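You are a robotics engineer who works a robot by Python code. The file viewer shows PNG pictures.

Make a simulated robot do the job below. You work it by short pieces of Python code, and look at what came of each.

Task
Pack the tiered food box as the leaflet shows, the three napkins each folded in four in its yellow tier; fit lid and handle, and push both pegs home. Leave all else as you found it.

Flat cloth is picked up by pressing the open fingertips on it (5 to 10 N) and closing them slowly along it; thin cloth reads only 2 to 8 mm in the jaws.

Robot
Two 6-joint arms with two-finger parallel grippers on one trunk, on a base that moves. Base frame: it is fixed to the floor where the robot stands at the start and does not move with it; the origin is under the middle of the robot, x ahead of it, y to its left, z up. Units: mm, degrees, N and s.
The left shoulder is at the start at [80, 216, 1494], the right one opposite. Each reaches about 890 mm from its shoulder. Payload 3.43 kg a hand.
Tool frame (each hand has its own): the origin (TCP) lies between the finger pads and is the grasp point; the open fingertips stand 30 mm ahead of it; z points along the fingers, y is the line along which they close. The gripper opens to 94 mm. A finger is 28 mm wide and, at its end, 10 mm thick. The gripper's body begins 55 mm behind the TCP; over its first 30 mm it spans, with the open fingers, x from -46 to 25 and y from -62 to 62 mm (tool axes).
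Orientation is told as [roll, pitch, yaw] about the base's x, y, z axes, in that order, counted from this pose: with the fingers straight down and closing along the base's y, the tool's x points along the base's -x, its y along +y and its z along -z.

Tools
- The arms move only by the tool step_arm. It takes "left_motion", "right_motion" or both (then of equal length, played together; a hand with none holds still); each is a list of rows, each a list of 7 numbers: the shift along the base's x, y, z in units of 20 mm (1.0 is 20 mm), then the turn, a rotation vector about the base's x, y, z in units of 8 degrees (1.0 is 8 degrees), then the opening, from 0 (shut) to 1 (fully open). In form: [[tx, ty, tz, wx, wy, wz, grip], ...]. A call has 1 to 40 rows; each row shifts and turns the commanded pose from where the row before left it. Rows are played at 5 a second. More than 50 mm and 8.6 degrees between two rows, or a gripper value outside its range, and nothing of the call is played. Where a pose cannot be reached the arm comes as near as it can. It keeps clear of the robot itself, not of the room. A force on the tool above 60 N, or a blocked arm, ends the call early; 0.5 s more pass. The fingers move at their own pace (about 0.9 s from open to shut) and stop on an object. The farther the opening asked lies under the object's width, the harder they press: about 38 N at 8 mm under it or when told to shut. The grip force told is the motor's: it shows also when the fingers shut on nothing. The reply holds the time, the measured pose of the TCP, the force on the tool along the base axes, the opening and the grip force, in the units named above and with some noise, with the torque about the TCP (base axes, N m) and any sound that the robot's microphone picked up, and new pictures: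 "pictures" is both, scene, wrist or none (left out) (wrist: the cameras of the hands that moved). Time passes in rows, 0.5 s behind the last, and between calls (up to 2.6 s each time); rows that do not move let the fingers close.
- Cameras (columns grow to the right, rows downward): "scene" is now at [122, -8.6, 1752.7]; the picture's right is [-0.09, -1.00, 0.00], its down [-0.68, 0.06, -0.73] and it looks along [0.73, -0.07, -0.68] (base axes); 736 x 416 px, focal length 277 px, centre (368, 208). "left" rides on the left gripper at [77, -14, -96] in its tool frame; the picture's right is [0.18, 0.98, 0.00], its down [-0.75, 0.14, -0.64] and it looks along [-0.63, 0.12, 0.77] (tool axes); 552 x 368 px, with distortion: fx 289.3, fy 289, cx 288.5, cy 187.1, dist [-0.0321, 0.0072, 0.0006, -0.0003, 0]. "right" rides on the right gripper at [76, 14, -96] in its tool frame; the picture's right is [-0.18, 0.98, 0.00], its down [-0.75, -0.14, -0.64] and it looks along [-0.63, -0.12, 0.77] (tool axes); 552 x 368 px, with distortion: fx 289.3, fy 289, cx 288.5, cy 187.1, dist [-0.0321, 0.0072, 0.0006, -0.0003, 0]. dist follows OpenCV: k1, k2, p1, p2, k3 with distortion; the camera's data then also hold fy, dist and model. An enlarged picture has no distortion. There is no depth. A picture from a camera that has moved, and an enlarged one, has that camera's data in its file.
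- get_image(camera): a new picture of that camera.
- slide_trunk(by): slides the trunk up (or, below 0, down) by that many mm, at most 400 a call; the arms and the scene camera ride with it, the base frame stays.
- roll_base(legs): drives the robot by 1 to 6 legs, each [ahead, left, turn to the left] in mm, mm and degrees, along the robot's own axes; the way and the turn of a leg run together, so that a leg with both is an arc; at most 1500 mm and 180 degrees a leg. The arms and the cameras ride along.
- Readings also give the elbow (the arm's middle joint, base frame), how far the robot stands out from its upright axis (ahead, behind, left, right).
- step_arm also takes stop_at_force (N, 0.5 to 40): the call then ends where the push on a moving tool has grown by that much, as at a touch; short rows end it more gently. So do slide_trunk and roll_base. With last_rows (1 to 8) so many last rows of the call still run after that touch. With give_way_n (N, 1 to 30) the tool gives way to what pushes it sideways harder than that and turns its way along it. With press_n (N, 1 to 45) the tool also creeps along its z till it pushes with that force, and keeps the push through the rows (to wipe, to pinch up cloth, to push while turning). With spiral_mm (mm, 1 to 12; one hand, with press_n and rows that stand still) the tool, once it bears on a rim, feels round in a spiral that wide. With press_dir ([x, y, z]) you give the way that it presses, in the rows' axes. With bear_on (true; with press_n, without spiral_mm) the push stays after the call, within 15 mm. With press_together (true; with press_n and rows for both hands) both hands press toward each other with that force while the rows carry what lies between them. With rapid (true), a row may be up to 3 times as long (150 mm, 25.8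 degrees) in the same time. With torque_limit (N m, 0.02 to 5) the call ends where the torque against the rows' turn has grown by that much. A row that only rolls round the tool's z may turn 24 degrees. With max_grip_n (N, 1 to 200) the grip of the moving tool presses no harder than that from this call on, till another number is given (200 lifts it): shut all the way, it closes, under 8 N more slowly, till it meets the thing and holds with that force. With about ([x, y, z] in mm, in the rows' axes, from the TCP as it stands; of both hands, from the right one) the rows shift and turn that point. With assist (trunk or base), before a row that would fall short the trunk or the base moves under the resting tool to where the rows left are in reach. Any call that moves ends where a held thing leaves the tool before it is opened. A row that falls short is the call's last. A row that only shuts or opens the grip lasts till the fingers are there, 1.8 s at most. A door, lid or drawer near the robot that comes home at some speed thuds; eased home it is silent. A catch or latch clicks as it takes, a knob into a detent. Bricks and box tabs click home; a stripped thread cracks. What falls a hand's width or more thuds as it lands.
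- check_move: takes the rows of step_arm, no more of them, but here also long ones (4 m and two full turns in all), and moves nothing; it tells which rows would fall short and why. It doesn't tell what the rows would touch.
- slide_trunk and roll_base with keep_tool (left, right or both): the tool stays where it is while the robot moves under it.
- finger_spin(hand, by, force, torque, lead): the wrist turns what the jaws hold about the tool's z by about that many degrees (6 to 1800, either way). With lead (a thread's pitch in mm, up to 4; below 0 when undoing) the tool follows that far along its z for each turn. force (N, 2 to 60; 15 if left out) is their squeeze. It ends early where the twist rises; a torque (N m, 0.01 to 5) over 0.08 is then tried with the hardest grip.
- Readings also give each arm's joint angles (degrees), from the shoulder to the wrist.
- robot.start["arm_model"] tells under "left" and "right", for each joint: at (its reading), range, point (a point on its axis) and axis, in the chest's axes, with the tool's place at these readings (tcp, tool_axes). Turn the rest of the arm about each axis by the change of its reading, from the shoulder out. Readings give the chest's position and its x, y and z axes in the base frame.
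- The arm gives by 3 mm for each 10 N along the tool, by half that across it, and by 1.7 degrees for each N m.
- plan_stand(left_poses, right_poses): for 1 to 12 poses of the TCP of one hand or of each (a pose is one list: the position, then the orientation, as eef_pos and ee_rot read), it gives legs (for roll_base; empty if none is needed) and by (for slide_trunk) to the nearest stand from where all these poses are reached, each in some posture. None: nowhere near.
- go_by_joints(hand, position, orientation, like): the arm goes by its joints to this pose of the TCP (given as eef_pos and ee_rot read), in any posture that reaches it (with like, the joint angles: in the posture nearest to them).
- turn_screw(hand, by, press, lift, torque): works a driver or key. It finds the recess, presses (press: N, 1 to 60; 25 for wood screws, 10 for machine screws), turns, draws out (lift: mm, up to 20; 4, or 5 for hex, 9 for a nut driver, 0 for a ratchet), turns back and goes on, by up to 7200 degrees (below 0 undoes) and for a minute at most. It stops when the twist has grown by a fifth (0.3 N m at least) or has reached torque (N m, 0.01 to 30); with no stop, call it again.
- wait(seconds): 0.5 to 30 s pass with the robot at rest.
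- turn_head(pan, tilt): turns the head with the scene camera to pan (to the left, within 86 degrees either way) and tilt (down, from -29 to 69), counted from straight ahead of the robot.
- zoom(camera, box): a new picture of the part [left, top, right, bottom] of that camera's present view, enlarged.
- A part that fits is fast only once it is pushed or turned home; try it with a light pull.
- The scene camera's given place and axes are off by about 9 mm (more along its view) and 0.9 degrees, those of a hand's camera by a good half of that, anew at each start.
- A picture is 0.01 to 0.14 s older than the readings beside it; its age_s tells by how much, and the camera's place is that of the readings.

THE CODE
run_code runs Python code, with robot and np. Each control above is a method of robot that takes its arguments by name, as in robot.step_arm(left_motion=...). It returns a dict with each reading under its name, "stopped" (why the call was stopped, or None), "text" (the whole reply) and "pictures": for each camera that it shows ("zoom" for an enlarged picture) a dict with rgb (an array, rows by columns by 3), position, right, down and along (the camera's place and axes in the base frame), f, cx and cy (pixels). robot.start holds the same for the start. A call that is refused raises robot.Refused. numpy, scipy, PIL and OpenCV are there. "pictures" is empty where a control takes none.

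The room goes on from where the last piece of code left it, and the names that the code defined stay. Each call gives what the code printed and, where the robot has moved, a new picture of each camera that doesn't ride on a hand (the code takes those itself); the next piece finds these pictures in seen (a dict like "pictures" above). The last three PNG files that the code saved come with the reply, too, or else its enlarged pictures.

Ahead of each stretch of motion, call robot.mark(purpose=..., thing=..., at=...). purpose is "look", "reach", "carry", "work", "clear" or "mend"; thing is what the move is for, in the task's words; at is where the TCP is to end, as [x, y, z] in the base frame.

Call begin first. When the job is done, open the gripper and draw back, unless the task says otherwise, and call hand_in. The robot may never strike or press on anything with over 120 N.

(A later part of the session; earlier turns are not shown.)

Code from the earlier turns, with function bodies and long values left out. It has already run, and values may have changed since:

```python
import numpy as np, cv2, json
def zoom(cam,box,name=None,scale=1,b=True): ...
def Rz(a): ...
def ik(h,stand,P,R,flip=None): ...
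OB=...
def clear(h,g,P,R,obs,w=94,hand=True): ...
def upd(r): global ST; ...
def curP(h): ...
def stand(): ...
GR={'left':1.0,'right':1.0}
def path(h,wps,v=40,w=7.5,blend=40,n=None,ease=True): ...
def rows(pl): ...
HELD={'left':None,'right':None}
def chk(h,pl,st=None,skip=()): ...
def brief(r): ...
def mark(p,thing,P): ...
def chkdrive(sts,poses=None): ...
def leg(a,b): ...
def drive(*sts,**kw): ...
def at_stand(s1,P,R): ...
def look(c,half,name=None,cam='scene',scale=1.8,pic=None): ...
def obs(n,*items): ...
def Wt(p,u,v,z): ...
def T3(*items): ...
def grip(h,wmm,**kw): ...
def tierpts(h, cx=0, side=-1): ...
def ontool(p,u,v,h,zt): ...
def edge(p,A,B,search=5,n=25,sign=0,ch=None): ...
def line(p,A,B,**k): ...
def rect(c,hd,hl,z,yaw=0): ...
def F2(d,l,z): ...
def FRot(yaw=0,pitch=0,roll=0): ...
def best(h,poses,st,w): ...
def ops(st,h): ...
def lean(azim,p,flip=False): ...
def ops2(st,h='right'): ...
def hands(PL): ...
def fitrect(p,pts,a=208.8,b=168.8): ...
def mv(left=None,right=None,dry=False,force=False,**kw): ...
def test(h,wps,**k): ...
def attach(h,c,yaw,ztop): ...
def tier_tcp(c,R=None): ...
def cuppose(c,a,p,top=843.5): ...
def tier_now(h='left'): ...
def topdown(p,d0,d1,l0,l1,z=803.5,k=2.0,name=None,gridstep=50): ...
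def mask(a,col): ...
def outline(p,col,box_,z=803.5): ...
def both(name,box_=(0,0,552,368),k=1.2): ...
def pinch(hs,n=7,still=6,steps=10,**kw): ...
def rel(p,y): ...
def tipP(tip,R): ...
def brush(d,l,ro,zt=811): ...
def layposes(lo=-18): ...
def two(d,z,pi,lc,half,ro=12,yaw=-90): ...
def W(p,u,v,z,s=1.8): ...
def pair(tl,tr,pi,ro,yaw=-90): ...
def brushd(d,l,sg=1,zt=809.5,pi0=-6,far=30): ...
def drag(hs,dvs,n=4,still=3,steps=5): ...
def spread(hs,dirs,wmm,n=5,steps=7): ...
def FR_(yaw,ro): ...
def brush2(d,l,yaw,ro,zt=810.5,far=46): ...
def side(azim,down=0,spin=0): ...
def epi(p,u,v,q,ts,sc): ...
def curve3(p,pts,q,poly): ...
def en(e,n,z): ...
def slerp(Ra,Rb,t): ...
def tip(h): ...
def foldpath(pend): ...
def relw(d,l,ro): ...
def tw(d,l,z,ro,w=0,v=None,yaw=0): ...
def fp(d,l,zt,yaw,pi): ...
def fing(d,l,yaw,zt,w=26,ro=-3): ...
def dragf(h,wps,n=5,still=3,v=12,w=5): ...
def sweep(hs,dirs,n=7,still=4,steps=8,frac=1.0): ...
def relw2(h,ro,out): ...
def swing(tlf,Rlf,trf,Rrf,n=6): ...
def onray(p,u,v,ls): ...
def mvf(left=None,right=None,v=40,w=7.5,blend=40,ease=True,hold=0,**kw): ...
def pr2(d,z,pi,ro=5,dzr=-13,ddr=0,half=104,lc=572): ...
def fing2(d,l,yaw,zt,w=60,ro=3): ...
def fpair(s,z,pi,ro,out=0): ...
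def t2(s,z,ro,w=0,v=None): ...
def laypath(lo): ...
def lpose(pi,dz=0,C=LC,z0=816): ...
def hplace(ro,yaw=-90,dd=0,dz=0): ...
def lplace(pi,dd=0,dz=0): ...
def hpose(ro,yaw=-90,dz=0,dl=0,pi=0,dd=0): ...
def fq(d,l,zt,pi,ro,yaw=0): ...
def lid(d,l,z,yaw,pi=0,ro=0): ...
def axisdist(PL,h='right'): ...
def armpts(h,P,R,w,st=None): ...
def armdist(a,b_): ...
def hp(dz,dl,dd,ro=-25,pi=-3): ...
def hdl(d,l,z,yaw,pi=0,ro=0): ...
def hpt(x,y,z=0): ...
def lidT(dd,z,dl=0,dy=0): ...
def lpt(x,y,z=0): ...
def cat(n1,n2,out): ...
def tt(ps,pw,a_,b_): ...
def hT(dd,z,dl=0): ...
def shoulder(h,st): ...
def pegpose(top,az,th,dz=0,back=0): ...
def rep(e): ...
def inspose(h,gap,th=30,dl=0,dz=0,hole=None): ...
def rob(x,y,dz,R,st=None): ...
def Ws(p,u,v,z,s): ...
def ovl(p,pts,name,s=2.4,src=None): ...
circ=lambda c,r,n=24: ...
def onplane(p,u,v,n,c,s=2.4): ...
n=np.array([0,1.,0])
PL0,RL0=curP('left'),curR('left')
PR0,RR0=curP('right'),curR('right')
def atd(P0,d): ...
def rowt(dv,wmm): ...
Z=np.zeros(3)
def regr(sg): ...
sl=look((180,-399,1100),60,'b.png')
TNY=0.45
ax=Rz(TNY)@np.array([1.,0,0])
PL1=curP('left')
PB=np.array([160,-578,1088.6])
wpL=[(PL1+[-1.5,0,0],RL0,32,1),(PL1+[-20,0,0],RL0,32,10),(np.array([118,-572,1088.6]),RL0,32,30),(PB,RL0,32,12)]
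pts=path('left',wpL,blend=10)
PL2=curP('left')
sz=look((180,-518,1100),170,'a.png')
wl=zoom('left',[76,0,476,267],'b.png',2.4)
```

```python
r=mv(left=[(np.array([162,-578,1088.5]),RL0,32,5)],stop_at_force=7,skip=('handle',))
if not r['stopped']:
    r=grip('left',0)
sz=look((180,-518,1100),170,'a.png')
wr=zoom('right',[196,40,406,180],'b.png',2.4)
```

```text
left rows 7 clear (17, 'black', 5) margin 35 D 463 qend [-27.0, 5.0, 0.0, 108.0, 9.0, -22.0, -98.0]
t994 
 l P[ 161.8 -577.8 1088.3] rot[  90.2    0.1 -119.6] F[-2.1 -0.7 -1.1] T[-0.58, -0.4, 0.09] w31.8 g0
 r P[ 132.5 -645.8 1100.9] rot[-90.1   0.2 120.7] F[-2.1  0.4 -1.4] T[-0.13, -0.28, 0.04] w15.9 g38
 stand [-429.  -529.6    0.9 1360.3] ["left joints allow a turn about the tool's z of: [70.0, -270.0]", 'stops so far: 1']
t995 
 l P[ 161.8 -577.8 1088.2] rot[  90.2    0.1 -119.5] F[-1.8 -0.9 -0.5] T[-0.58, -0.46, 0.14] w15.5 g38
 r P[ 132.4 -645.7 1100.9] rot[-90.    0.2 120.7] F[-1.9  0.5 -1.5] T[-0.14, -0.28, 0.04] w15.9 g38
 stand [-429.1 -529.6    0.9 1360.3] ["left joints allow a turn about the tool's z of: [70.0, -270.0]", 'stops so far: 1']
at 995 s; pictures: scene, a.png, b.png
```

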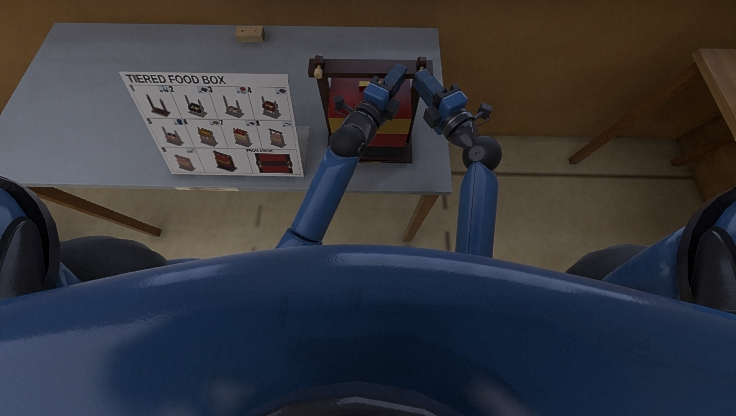

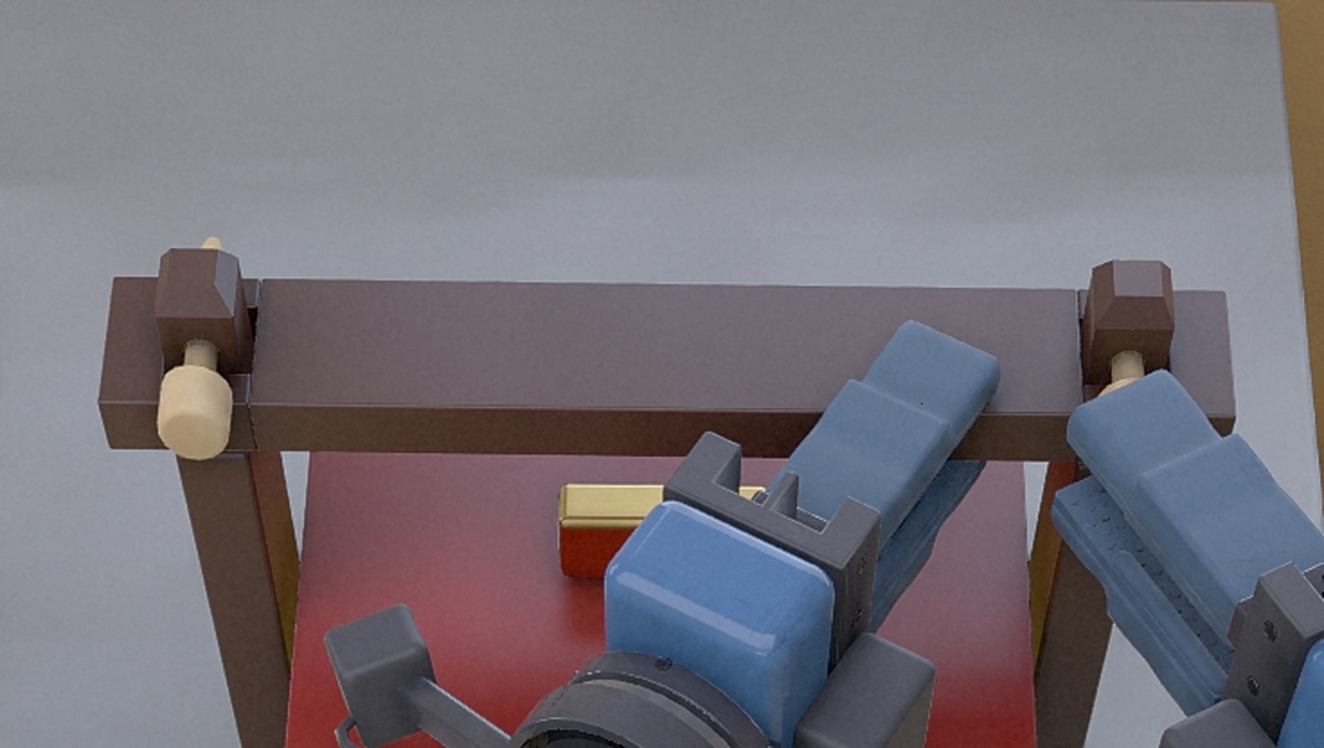

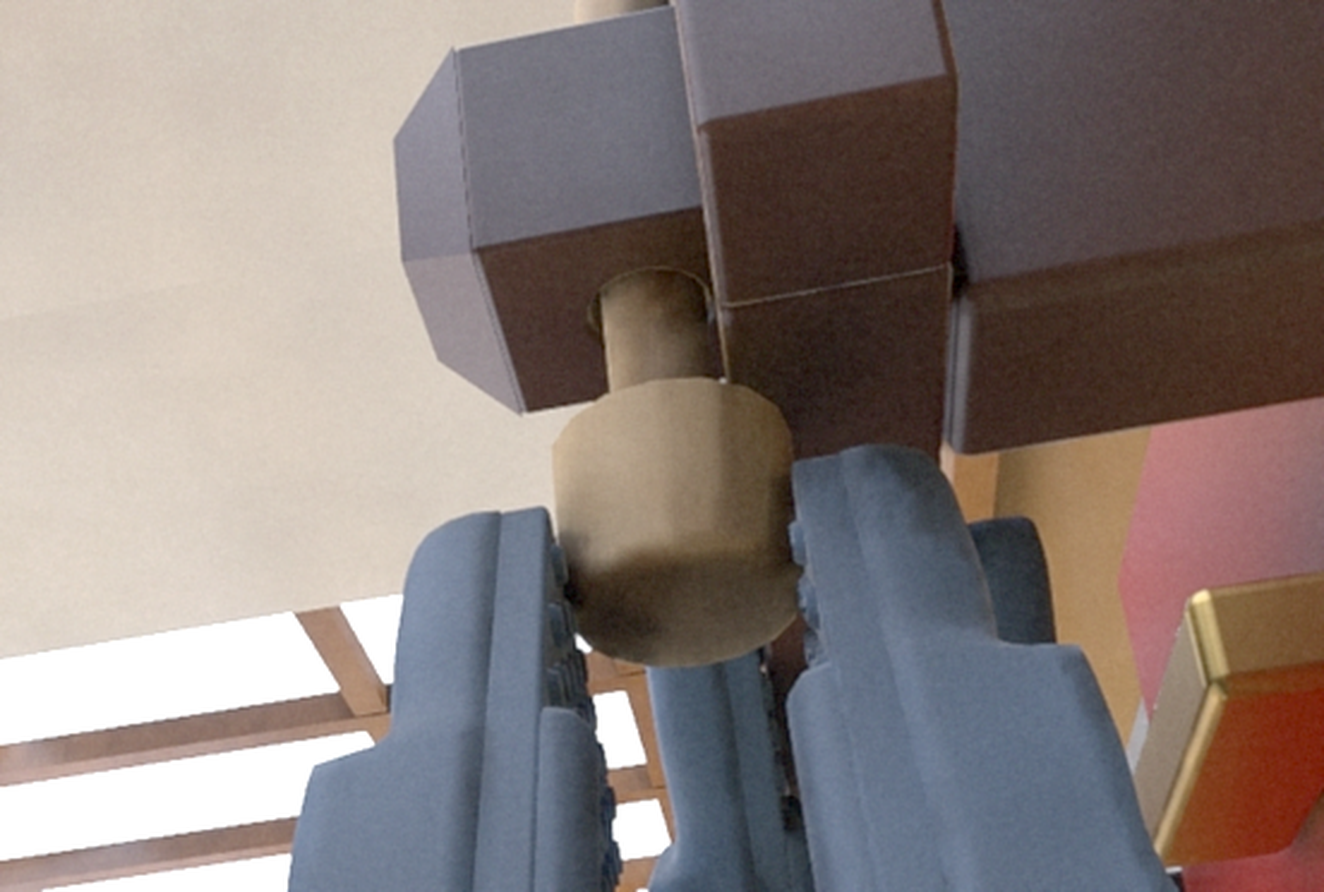

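```python
mark('work','second peg',curP('right')+ax*4)
mR=[rowt(ax*1.0,0)]*3+[rowt(ax*1.0,0)]*6+[rowt(Z,0)]*3
mL=[rowt(Z,0)]*3+[rowt(-ax*0.8,0)]*6+[rowt(Z,0)]*3
r=upd(robot.step_arm(left_motion=mL,right_motion=mR,stop_at_force=22)); brief(r)
print([l for l in r['text'].split('\n') if not any(k in l for k in('left_','right_','chest','trunk','head pan'))])
sz=look((180,-518,1100),170,'a.png')
wr=zoom('right',[196,40,406,180],'b.png',2.4)
```

```text
t997 
 l P[ 161.4 -577.9 1088.3] rot[  90.1    0.1 -119.2] F[14.4 -1.6  0. ] T[-0.54, -0.28, 0.49] w15.5 g38
 r P[ 135.4 -646.2 1101. ] rot[-90.    0.  121.2] F[-21.5   1.4   0.4] T[-0.06, -0.02, 0.03] w15.9 g38
 stand [-429.7 -529.8    0.9 1360.3] ["left joints allow a turn about the tool's z of: [70.0, -270.0]", "right joints allow a turn about the tool's z of: [310.0, -30.0]", 'stops so far: 1']
['time_s: 997.2', "left joints allow a turn about the tool's z of: [70.0, -270.0]", "right joints allow a turn about the tool's z of: [310.0, -30.0]", 'robot x, y, heading: [183.1, -862.7, 13.1]', 'stands out: [620.0, 370.0, 340.0, 370.0]', 'stops so far: 1']
at 997 s; pictures: scene, a.png, b.png
```

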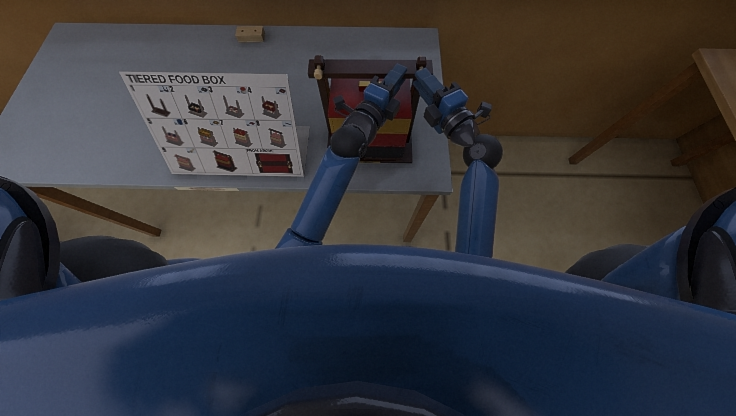

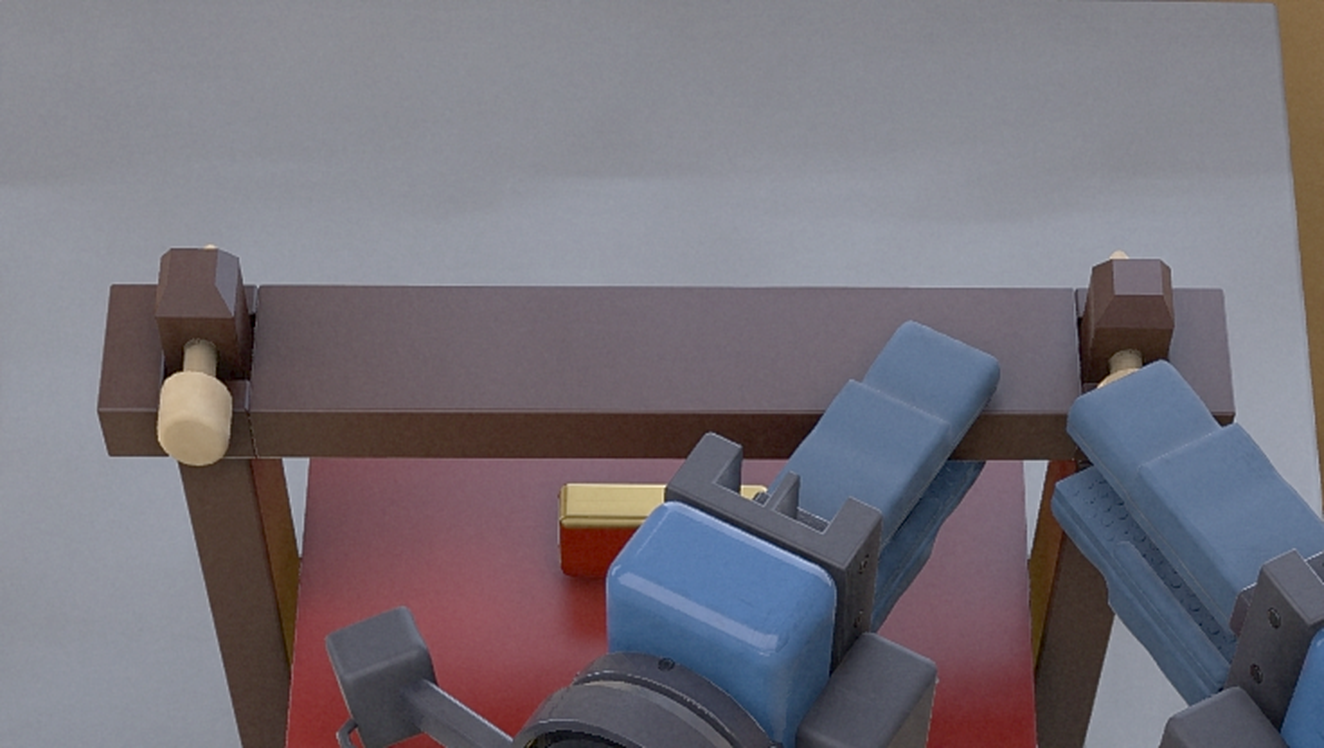

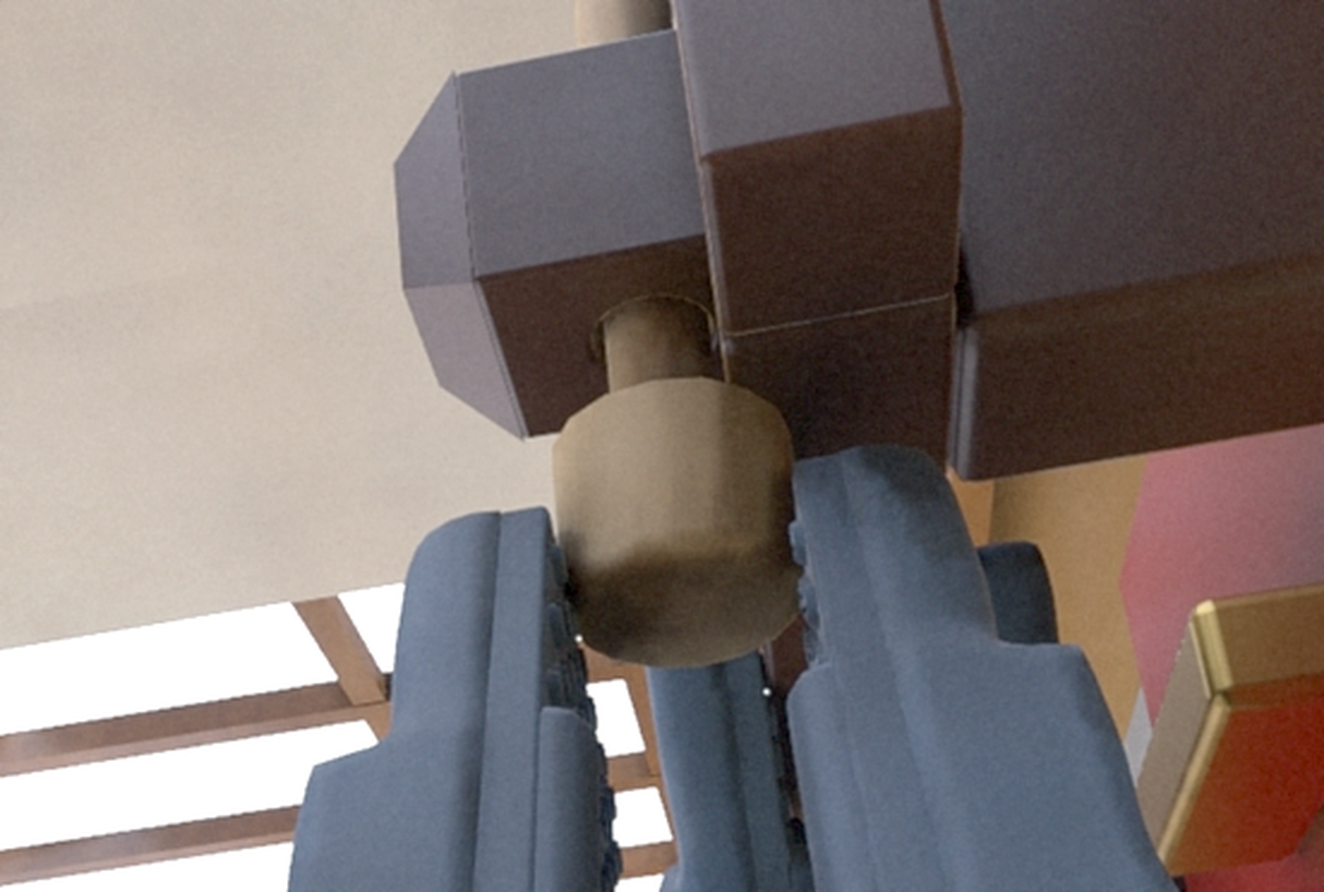

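```python
mark('work','second peg',curP('right')-ax*2.5)
mR=[rowt(-ax*1.5,0)]*4+[rowt(-ax*1.0,0)]*3+[rowt(Z,0)]*2
mL=[rowt(ax*1.2,0)]*4+[rowt(Z,0)]*5
r=upd(robot.step_arm(left_motion=mL,right_motion=mR)); brief(r)
sz=look((180,-518,1100),170,'a.png')
wr=zoom('right',[196,40,406,180],'b.png',2.4)
```

```text
t999 
 l P[ 161.7 -577.6 1088.2] rot[  90.2    0.1 -119.5] F[-1.2 -1.8  0.9] T[-0.53, -0.38, 0.27] w15.5 g38
 r P[ 132.1 -646.  1100.9] rot[-90.1   0.2 120.7] F[-2.1  1.6 -0.2] T[-0.13, -0.09, -0.06] w15.9 g38
 stand [-429.1 -529.6    0.9 1360.3] ["left joints allow a turn about the tool's z of: [70.0, -270.0]", "right joints allow a turn about the tool's z of: [310.0, -30.0]", 'stops so far: 1']
at 999 s; pictures: scene, a.png, b.png
```

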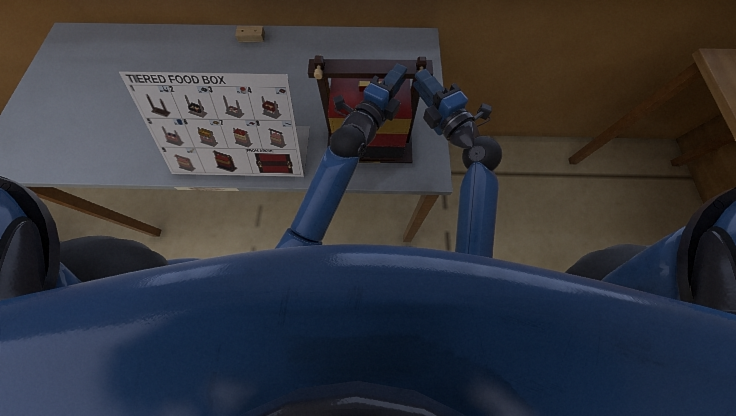

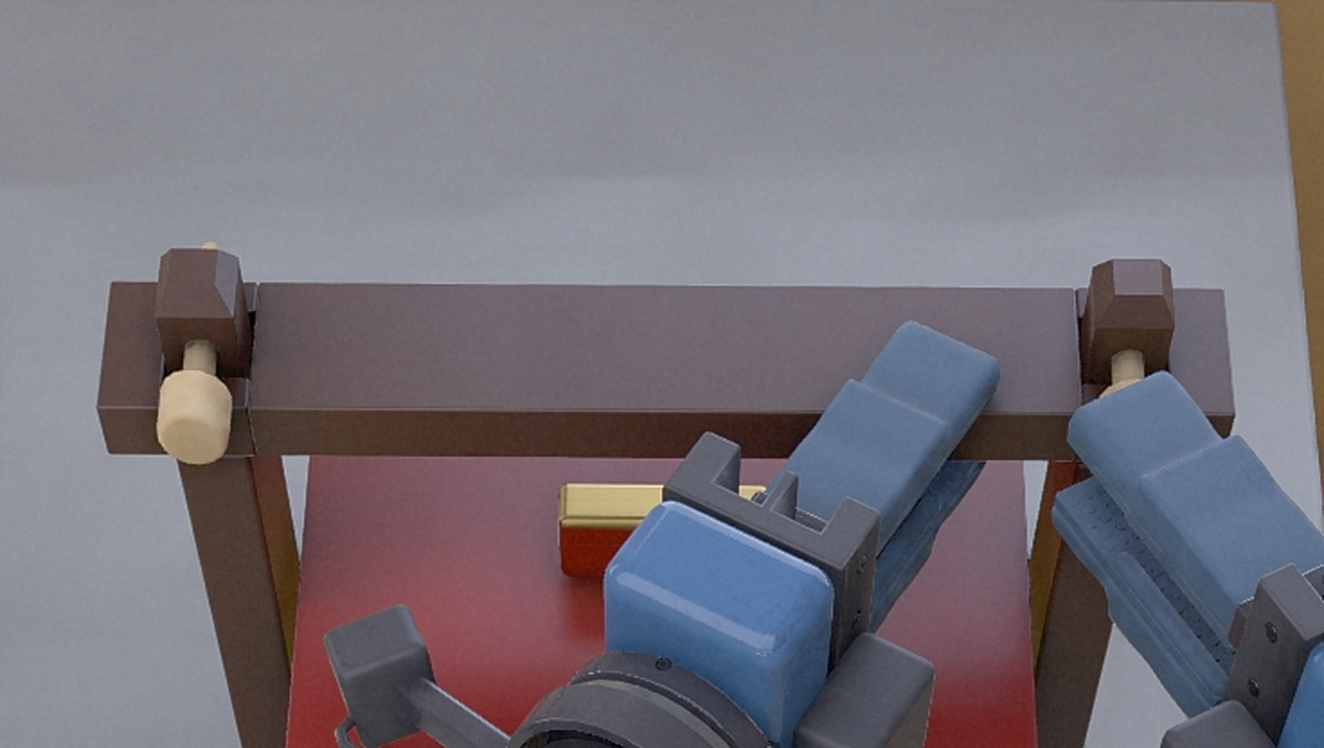

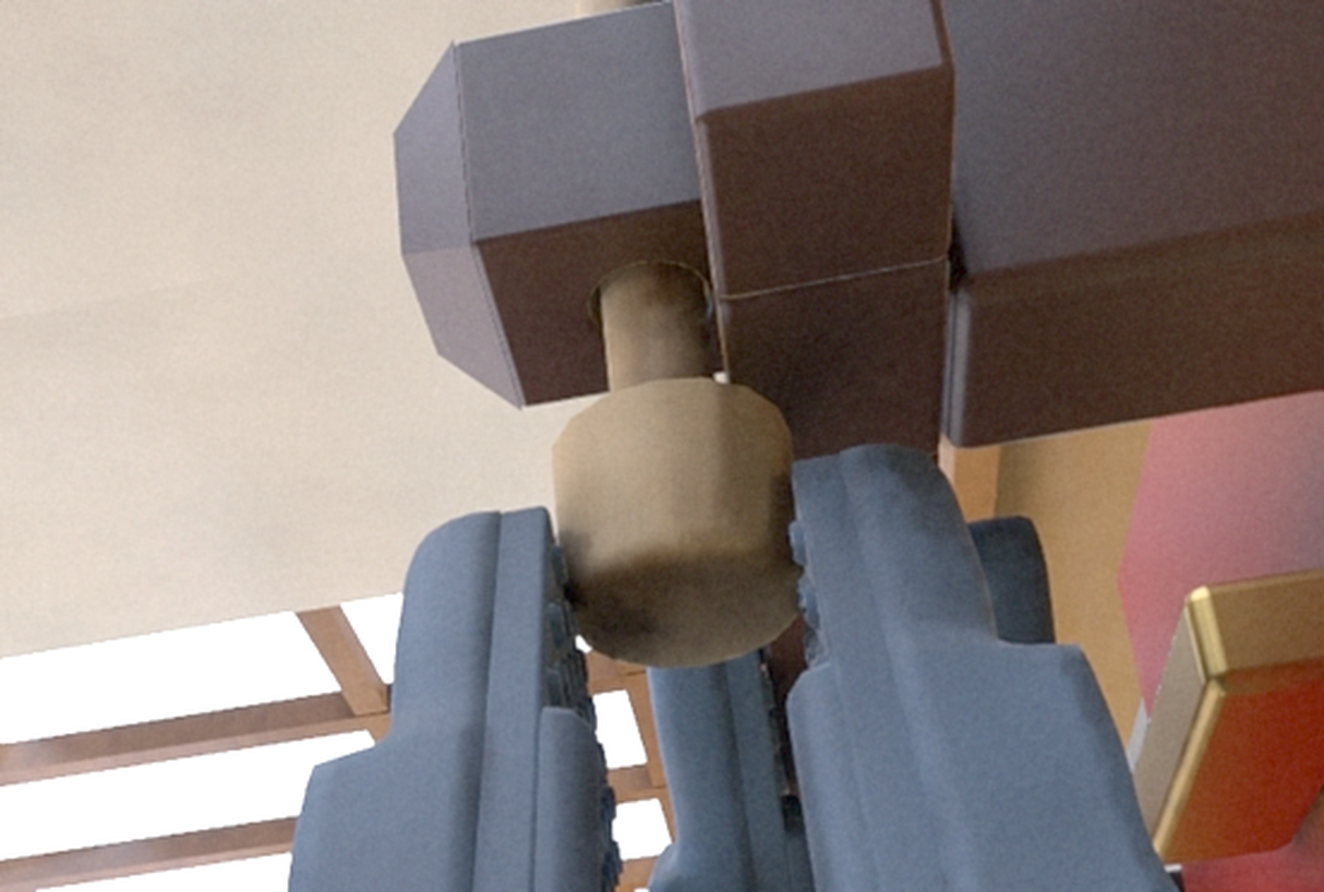

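```python
mark('work','second peg',curP('right')+ax*3.5)
mR=[rowt(ax*1.1,0)]*4+[rowt(Z,0)]*2
r=upd(robot.step_arm(right_motion=mR,stop_at_force=10)); brief(r)
mark('clear','second peg and handle',curP('right')-ax*20)
r=upd(robot.step_arm(left_motion=[rowt(Z,32)],right_motion=[rowt(Z,32)])); GR['left']=GR['right']=32/94; HELD['right']=None; brief(r)
sz=look((180,-518,1100),170,'a.png')
wr=zoom('right',[196,40,406,180],'b.png',2.4)
```

```text
t1000 
 l P[ 161.8 -577.6 1088.3] rot[  90.2    0.1 -119.5] F[ 0.5 -1.   0.9] T[-0.45, -0.25, 0.2] w15.5 g38
 r P[ 135.3 -646.  1100.9] rot[-90.    0.2 120.9] F[-8.7  0.9  0. ] T[-0.28, -0.12, -0.09] w15.9 g38
 stand [-429.8 -529.5    0.9 1360.3] ["right joints allow a turn about the tool's z of: [310.0, -30.0]", 'stops so far: 1']
t1002 
 l P[ 161.1 -577.9 1088.4] rot[  90.2    0.1 -119.5] F[-2.3 -1.8  0. ] T[-0.46, -0.36, 0.28] w32.6 g0
 r P[ 136.3 -646.  1100.6] rot[-90.1   0.2 120.7] F[-3.8  0.8 -0.4] T[-0.38, -0.01, -0.07] w31.8 g0
 stand [-429.1 -529.6    0.9 1360.3] ["left joints allow a turn about the tool's z of: [70.0, -270.0]", "right joints allow a turn about the tool's z of: [310.0, -30.0]", 'stops so far: 1']
at 1002 s; pictures: scene, a.png, b.png
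```

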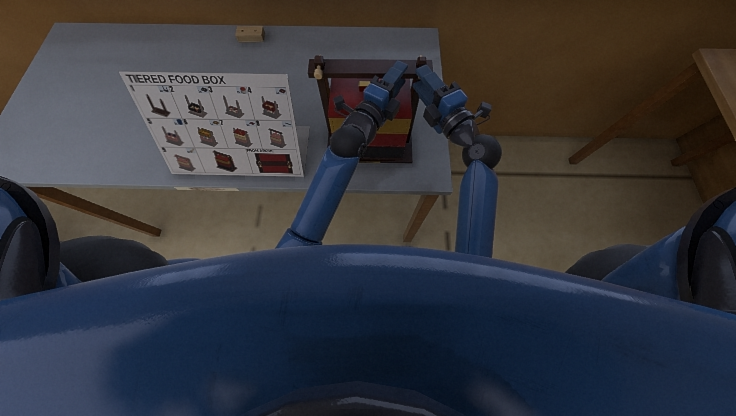

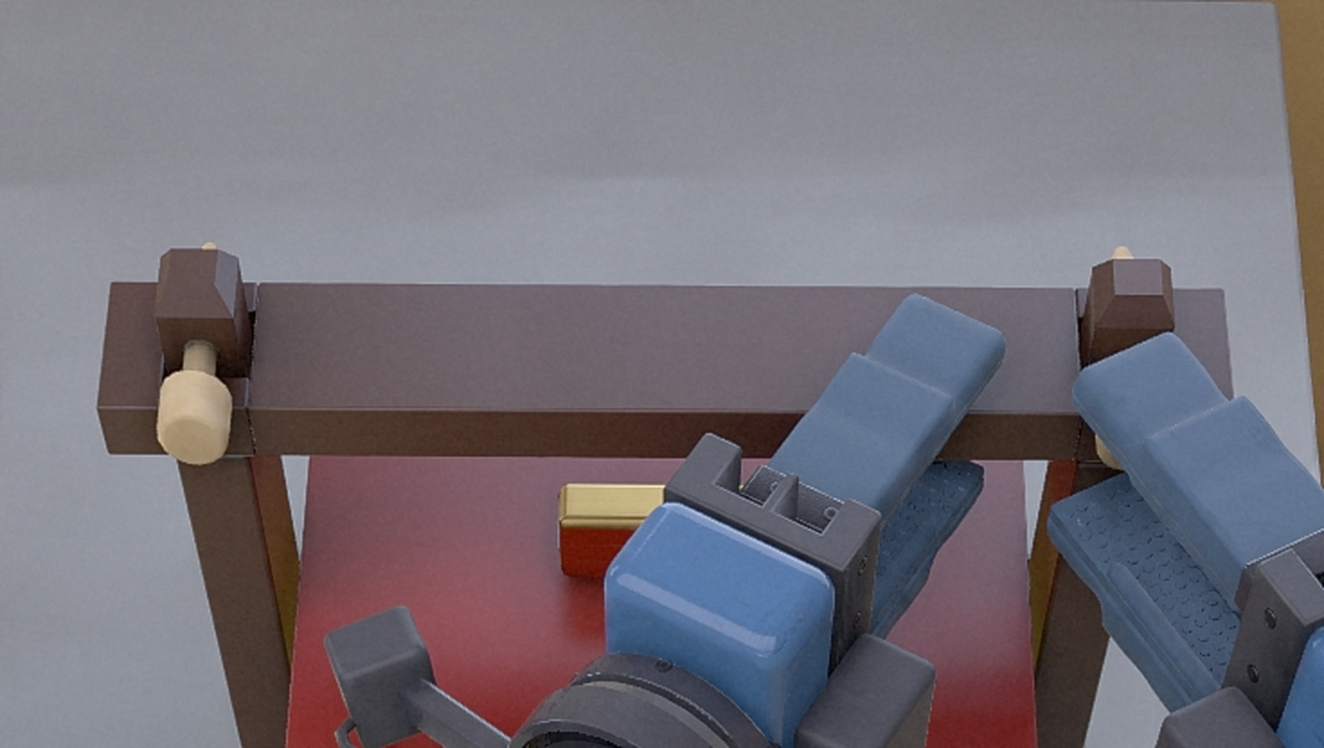

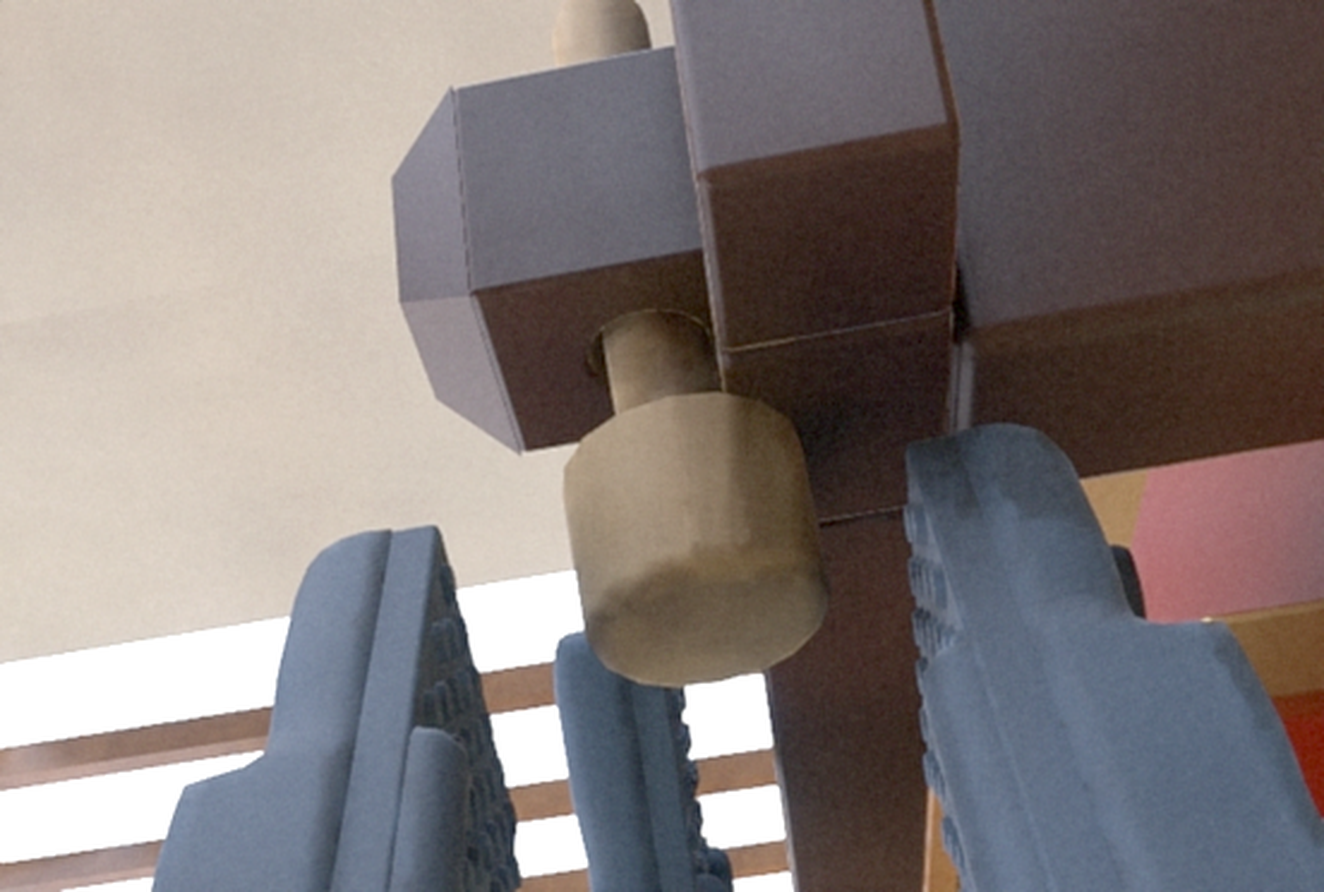

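```python
PLn=curP('left'); PRn=curP('right')
mark('reach','peg',[123,-396.4,1100.5])
r=mv(left=[(np.array([126,-575,1088.4]),RL0,32,12),(np.array([112,-540,1091]),RL0,32,25),(np.array([110,-430,1099]),RL0,0,25),(np.array([114,-396.4,1100.5]),RL0,0,12)],
     right=[(PRn+[-30,0,0],RR0,32,10),(np.array([30,-670,1101.]),RR0,45,14)],blend=10,skip=('handle','pegL','tenR','postR'))
sl=look((170,-399,1100),60,'a.png')
wl=zoom('left',[176,50,386,190],'b.png',2.4)
sr=look((180,-637,1100),60,'c.png')
```

```text
left rows 13 clear (17, 'black', 0) margin 23 D 462 qend [3.0, -8.0, 0.0, 124.0, 57.0, -41.0, -139.0]
right rows 13 clear (47, 'black', 0) margin 12 D 402 qend [9.0, -23.0, 0.0, 135.0, 65.0, -44.0, -147.0]
t1005 
 l P[ 114.3 -396.4 1100.2] rot[  90.2    0.3 -119.5] F[-0.8 -1.5 -0.3] T[-0.28, -0.49, 0.12] w0.0 g30
 r P[  31.4 -669.8 1100.9] rot[-89.9   0.1 120.2] F[-2.7  3.6 -1.8] T[-0.06, -0.04, -0.25] w44.0 g0
 stand [-428.9 -529.6    0.9 1360.3] ["left joints allow a turn about the tool's z of: [30.0, -310.0]", "right joints allow a turn about the tool's z of: [310.0, -20.0]", 'stops so far: 1']
at 1005 s; pictures: scene, a.png, b.png, c.png
```

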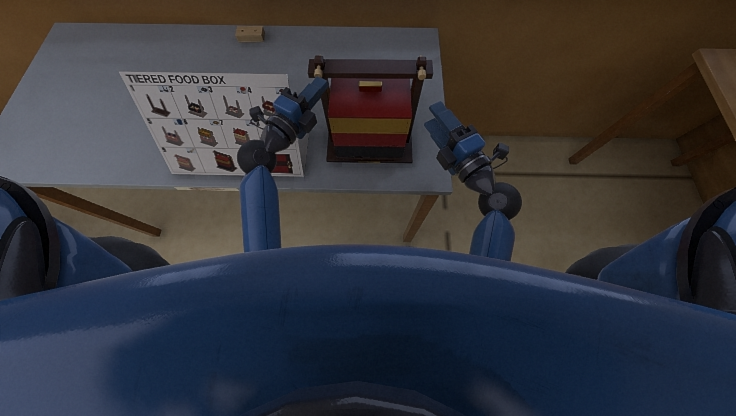

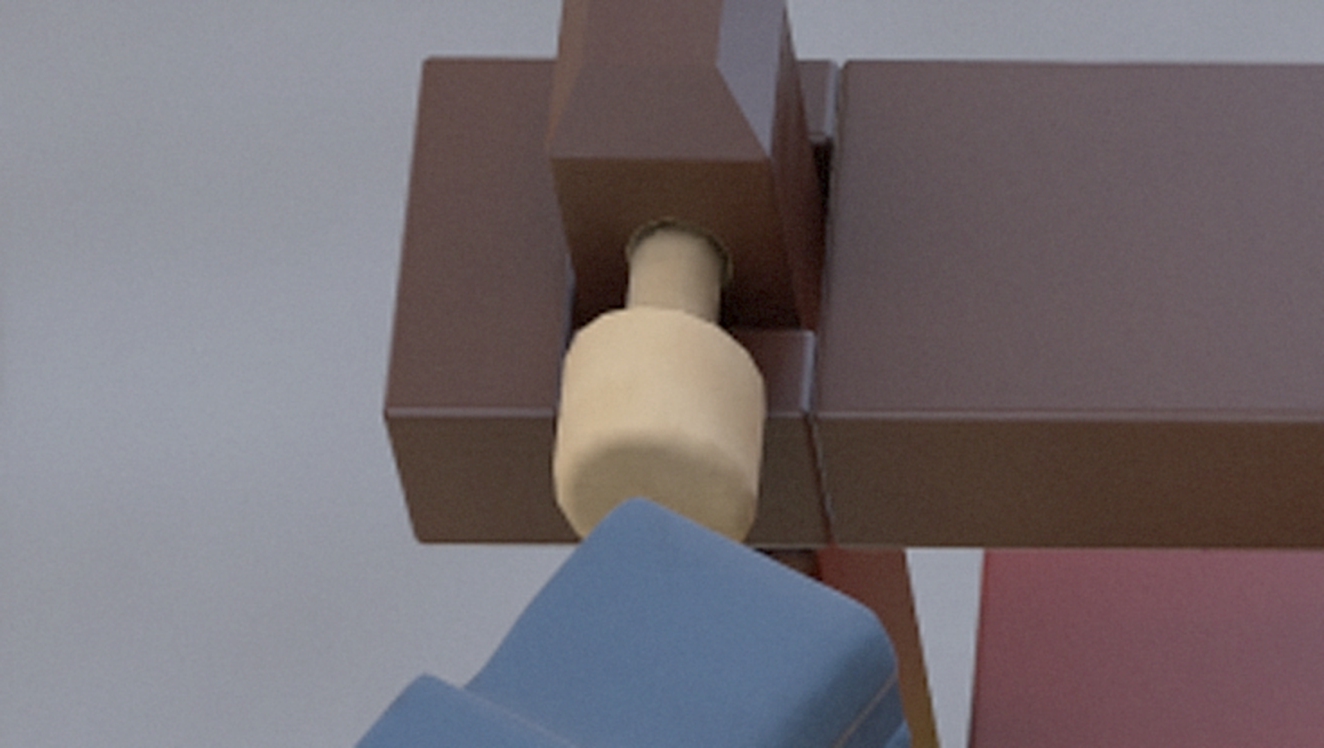

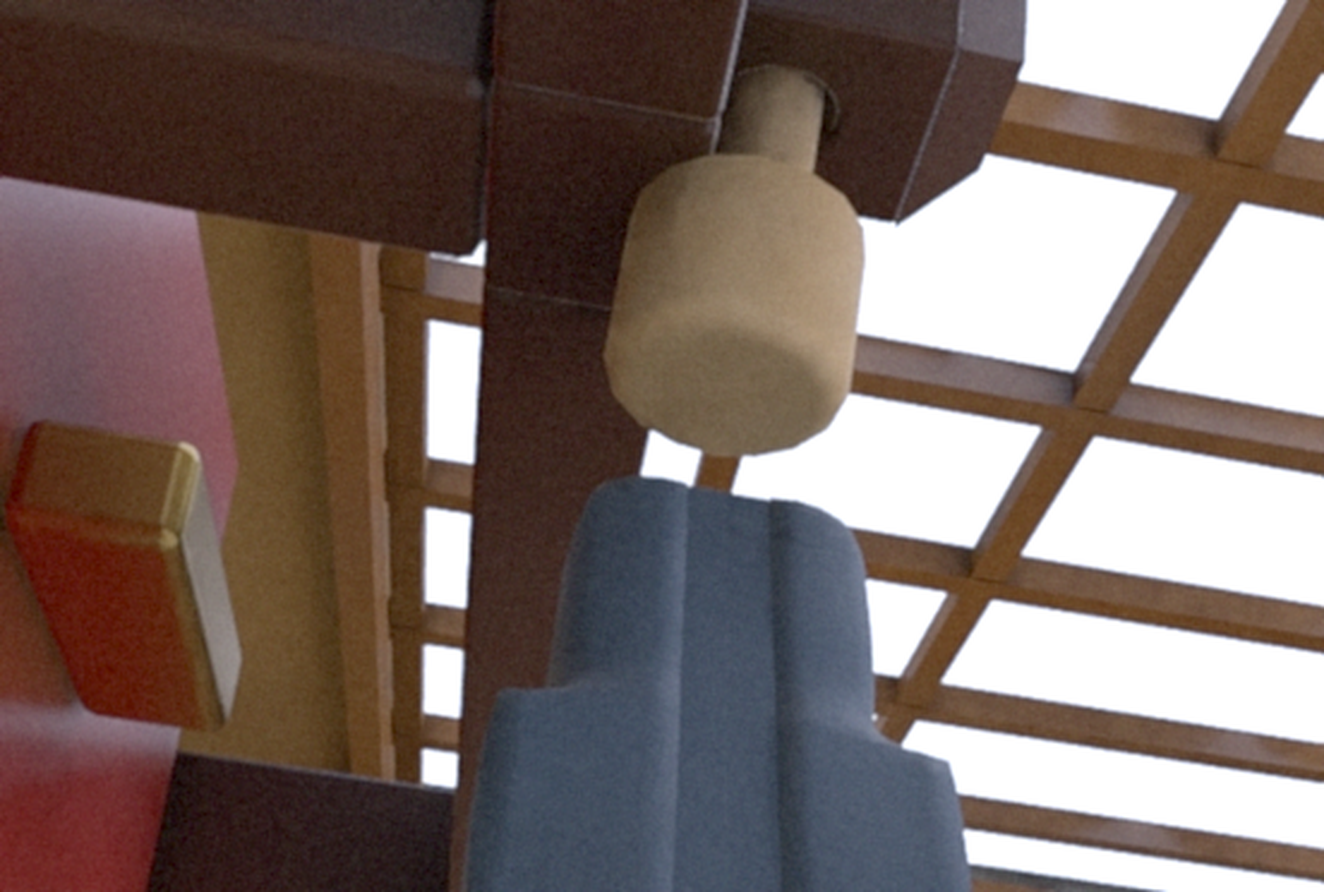

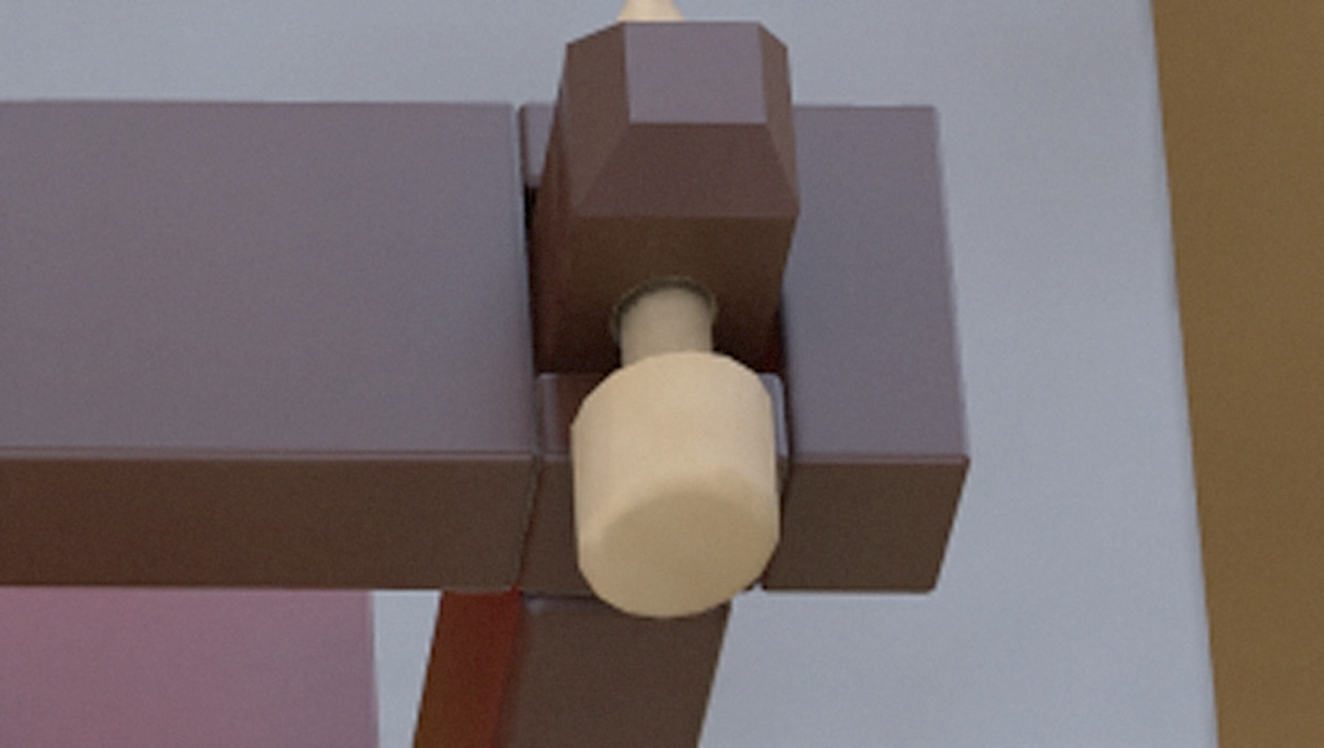

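```python
hb=T3((sl,655,493),(wl,731,383)); print('head back',hb)
fc=onplane(wl,730,494,n,[0,-398.8,0]); print('finger corner',fc, Wt(sl,640,497,1109))
print('handle front',Wt(sl,815,412,1096.3))
trav=(hb[0][0]-fc[0])+2.2+1.5; print(trav)
```

```text
head back (array([ 156.7, -399.2, 1099.8]), [0.3, 0.3])
finger corner [ 147.2 -398.8 1100.7] [ 146.3 -400.6 1109. ]
handle front [ 169.8 -412.2 1096.3]
13.15733261518464
at 1005 s; pictures: none, as the robot has not moved
```

```python
mark('work','peg',curP('left')+ax*12)
m=[rowt(ax*2.0,0)]*4+[rowt(ax*1.0,0)]*5+[rowt(Z,0)]*2
r=upd(robot.step_arm(left_motion=m,stop_at_force=6)); brief(r)
sz=look((180,-518,1100),170,'a.png')
wl=zoom('left',[176,30,386,170],'b.png',2.4)
```

```text
t1007 STOPPED: stopped in row 10 (left hand): the force on the tool changed by as much as was asked; the commanded pose now lies on the row's line, as far along as the tool got 
 l P[ 124.4 -396.  1101. ] rot[  90.3    0.3 -119.5] F[-2.1 -1.3 -0.3] T[-0.34, -0.53, 0.02] w0.0 g30
 r P[  31.  -669.7 1101.1] rot[-89.9   0.1 120.2] F[-3.2  3.3 -1.2] T[-0.12, -0.05, -0.27] w44.0 g0
 stand [-429.2 -529.6    0.9 1360.3] ["left joints allow a turn about the tool's z of: [30.0, -310.0]", 'stops so far: 1', "stopped in row 10 (left hand): the force on the tool changed by as much as was asked; the commanded pose now lies on the row's line, as far along as the tool got"]
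at 1007 s; pictures: scene, a.png, b.png
```

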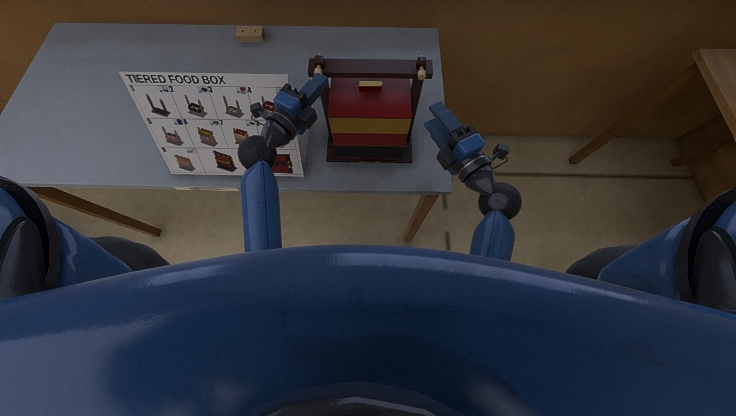

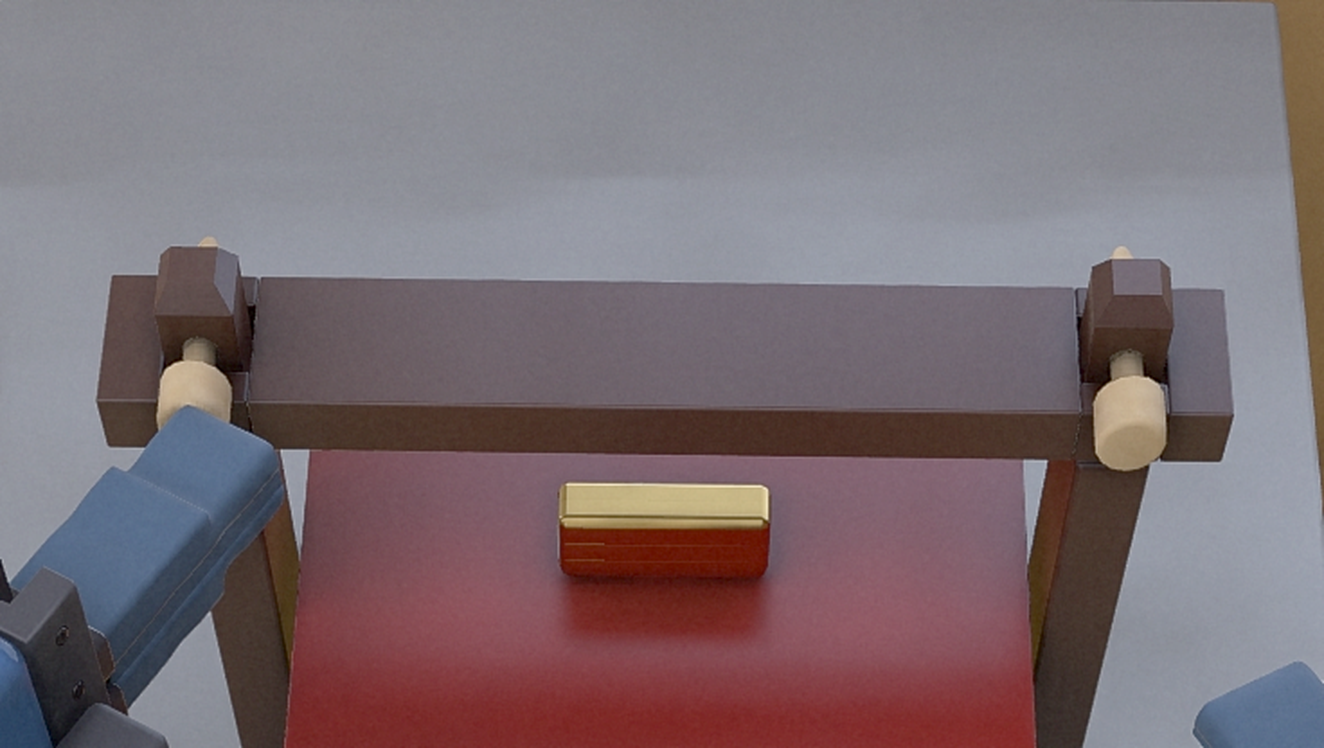

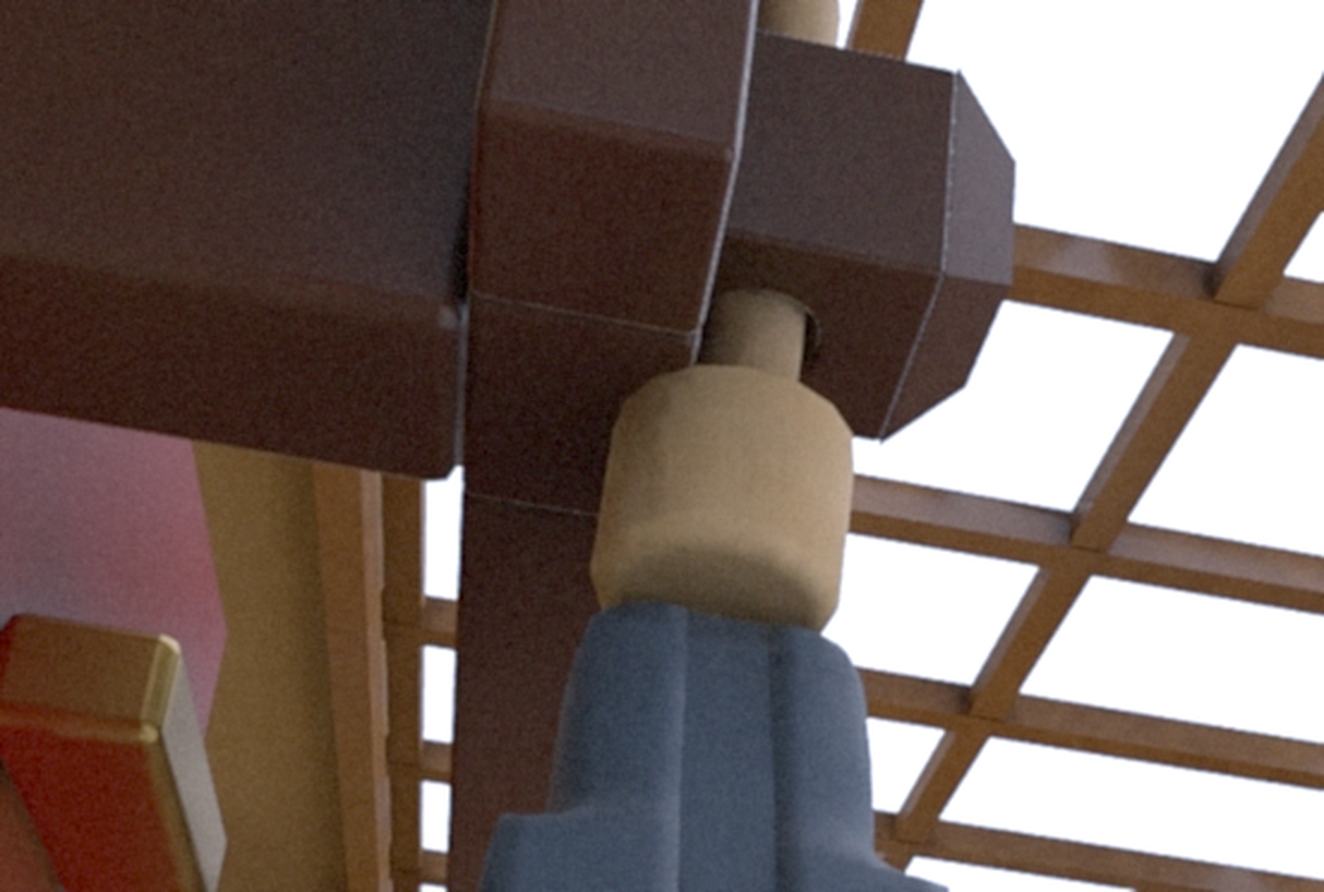

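```python
PLn=curP('left')
mark('clear','peg',[31,-372,1101])
r=mv(left=[(PLn+[-20,0,0],RL0,0,10),(np.array([31,-372,1101.]),RL0,45,18)],blend=10,skip=('handle','pegL'),hold=2)
sz=look((170,-518,980),260,'a.png')
st_=look((360,0,850),850,'b.png')
sp=look((180,-518,1100),170,'c.png')
```

```text
left rows 10 clear (40, 'postL', 0) margin 13 D 397 qend [11.0, -21.0, 0.0, 134.0, 66.0, -46.0, -147.0]
t1010 
 l P[  31.9 -372.4 1101.4] rot[  89.9    0.2 -119.3] F[-1.5  0.1 -1.2] T[-0.27, -0.79, -0.02] w44.8 g0
 r P[  31.3 -669.7 1100.9] rot[-89.9   0.1 120.2] F[-3.2  3.6 -1.1] T[-0.13, -0.08, -0.29] w44.0 g0
 stand [-428.9 -529.5    0.9 1360.3] ["left joints allow a turn about the tool's z of: [20.0, -320.0]", 'stops so far: 1']
at 1009 s; pictures: scene, a.png, b.png, c.png
```

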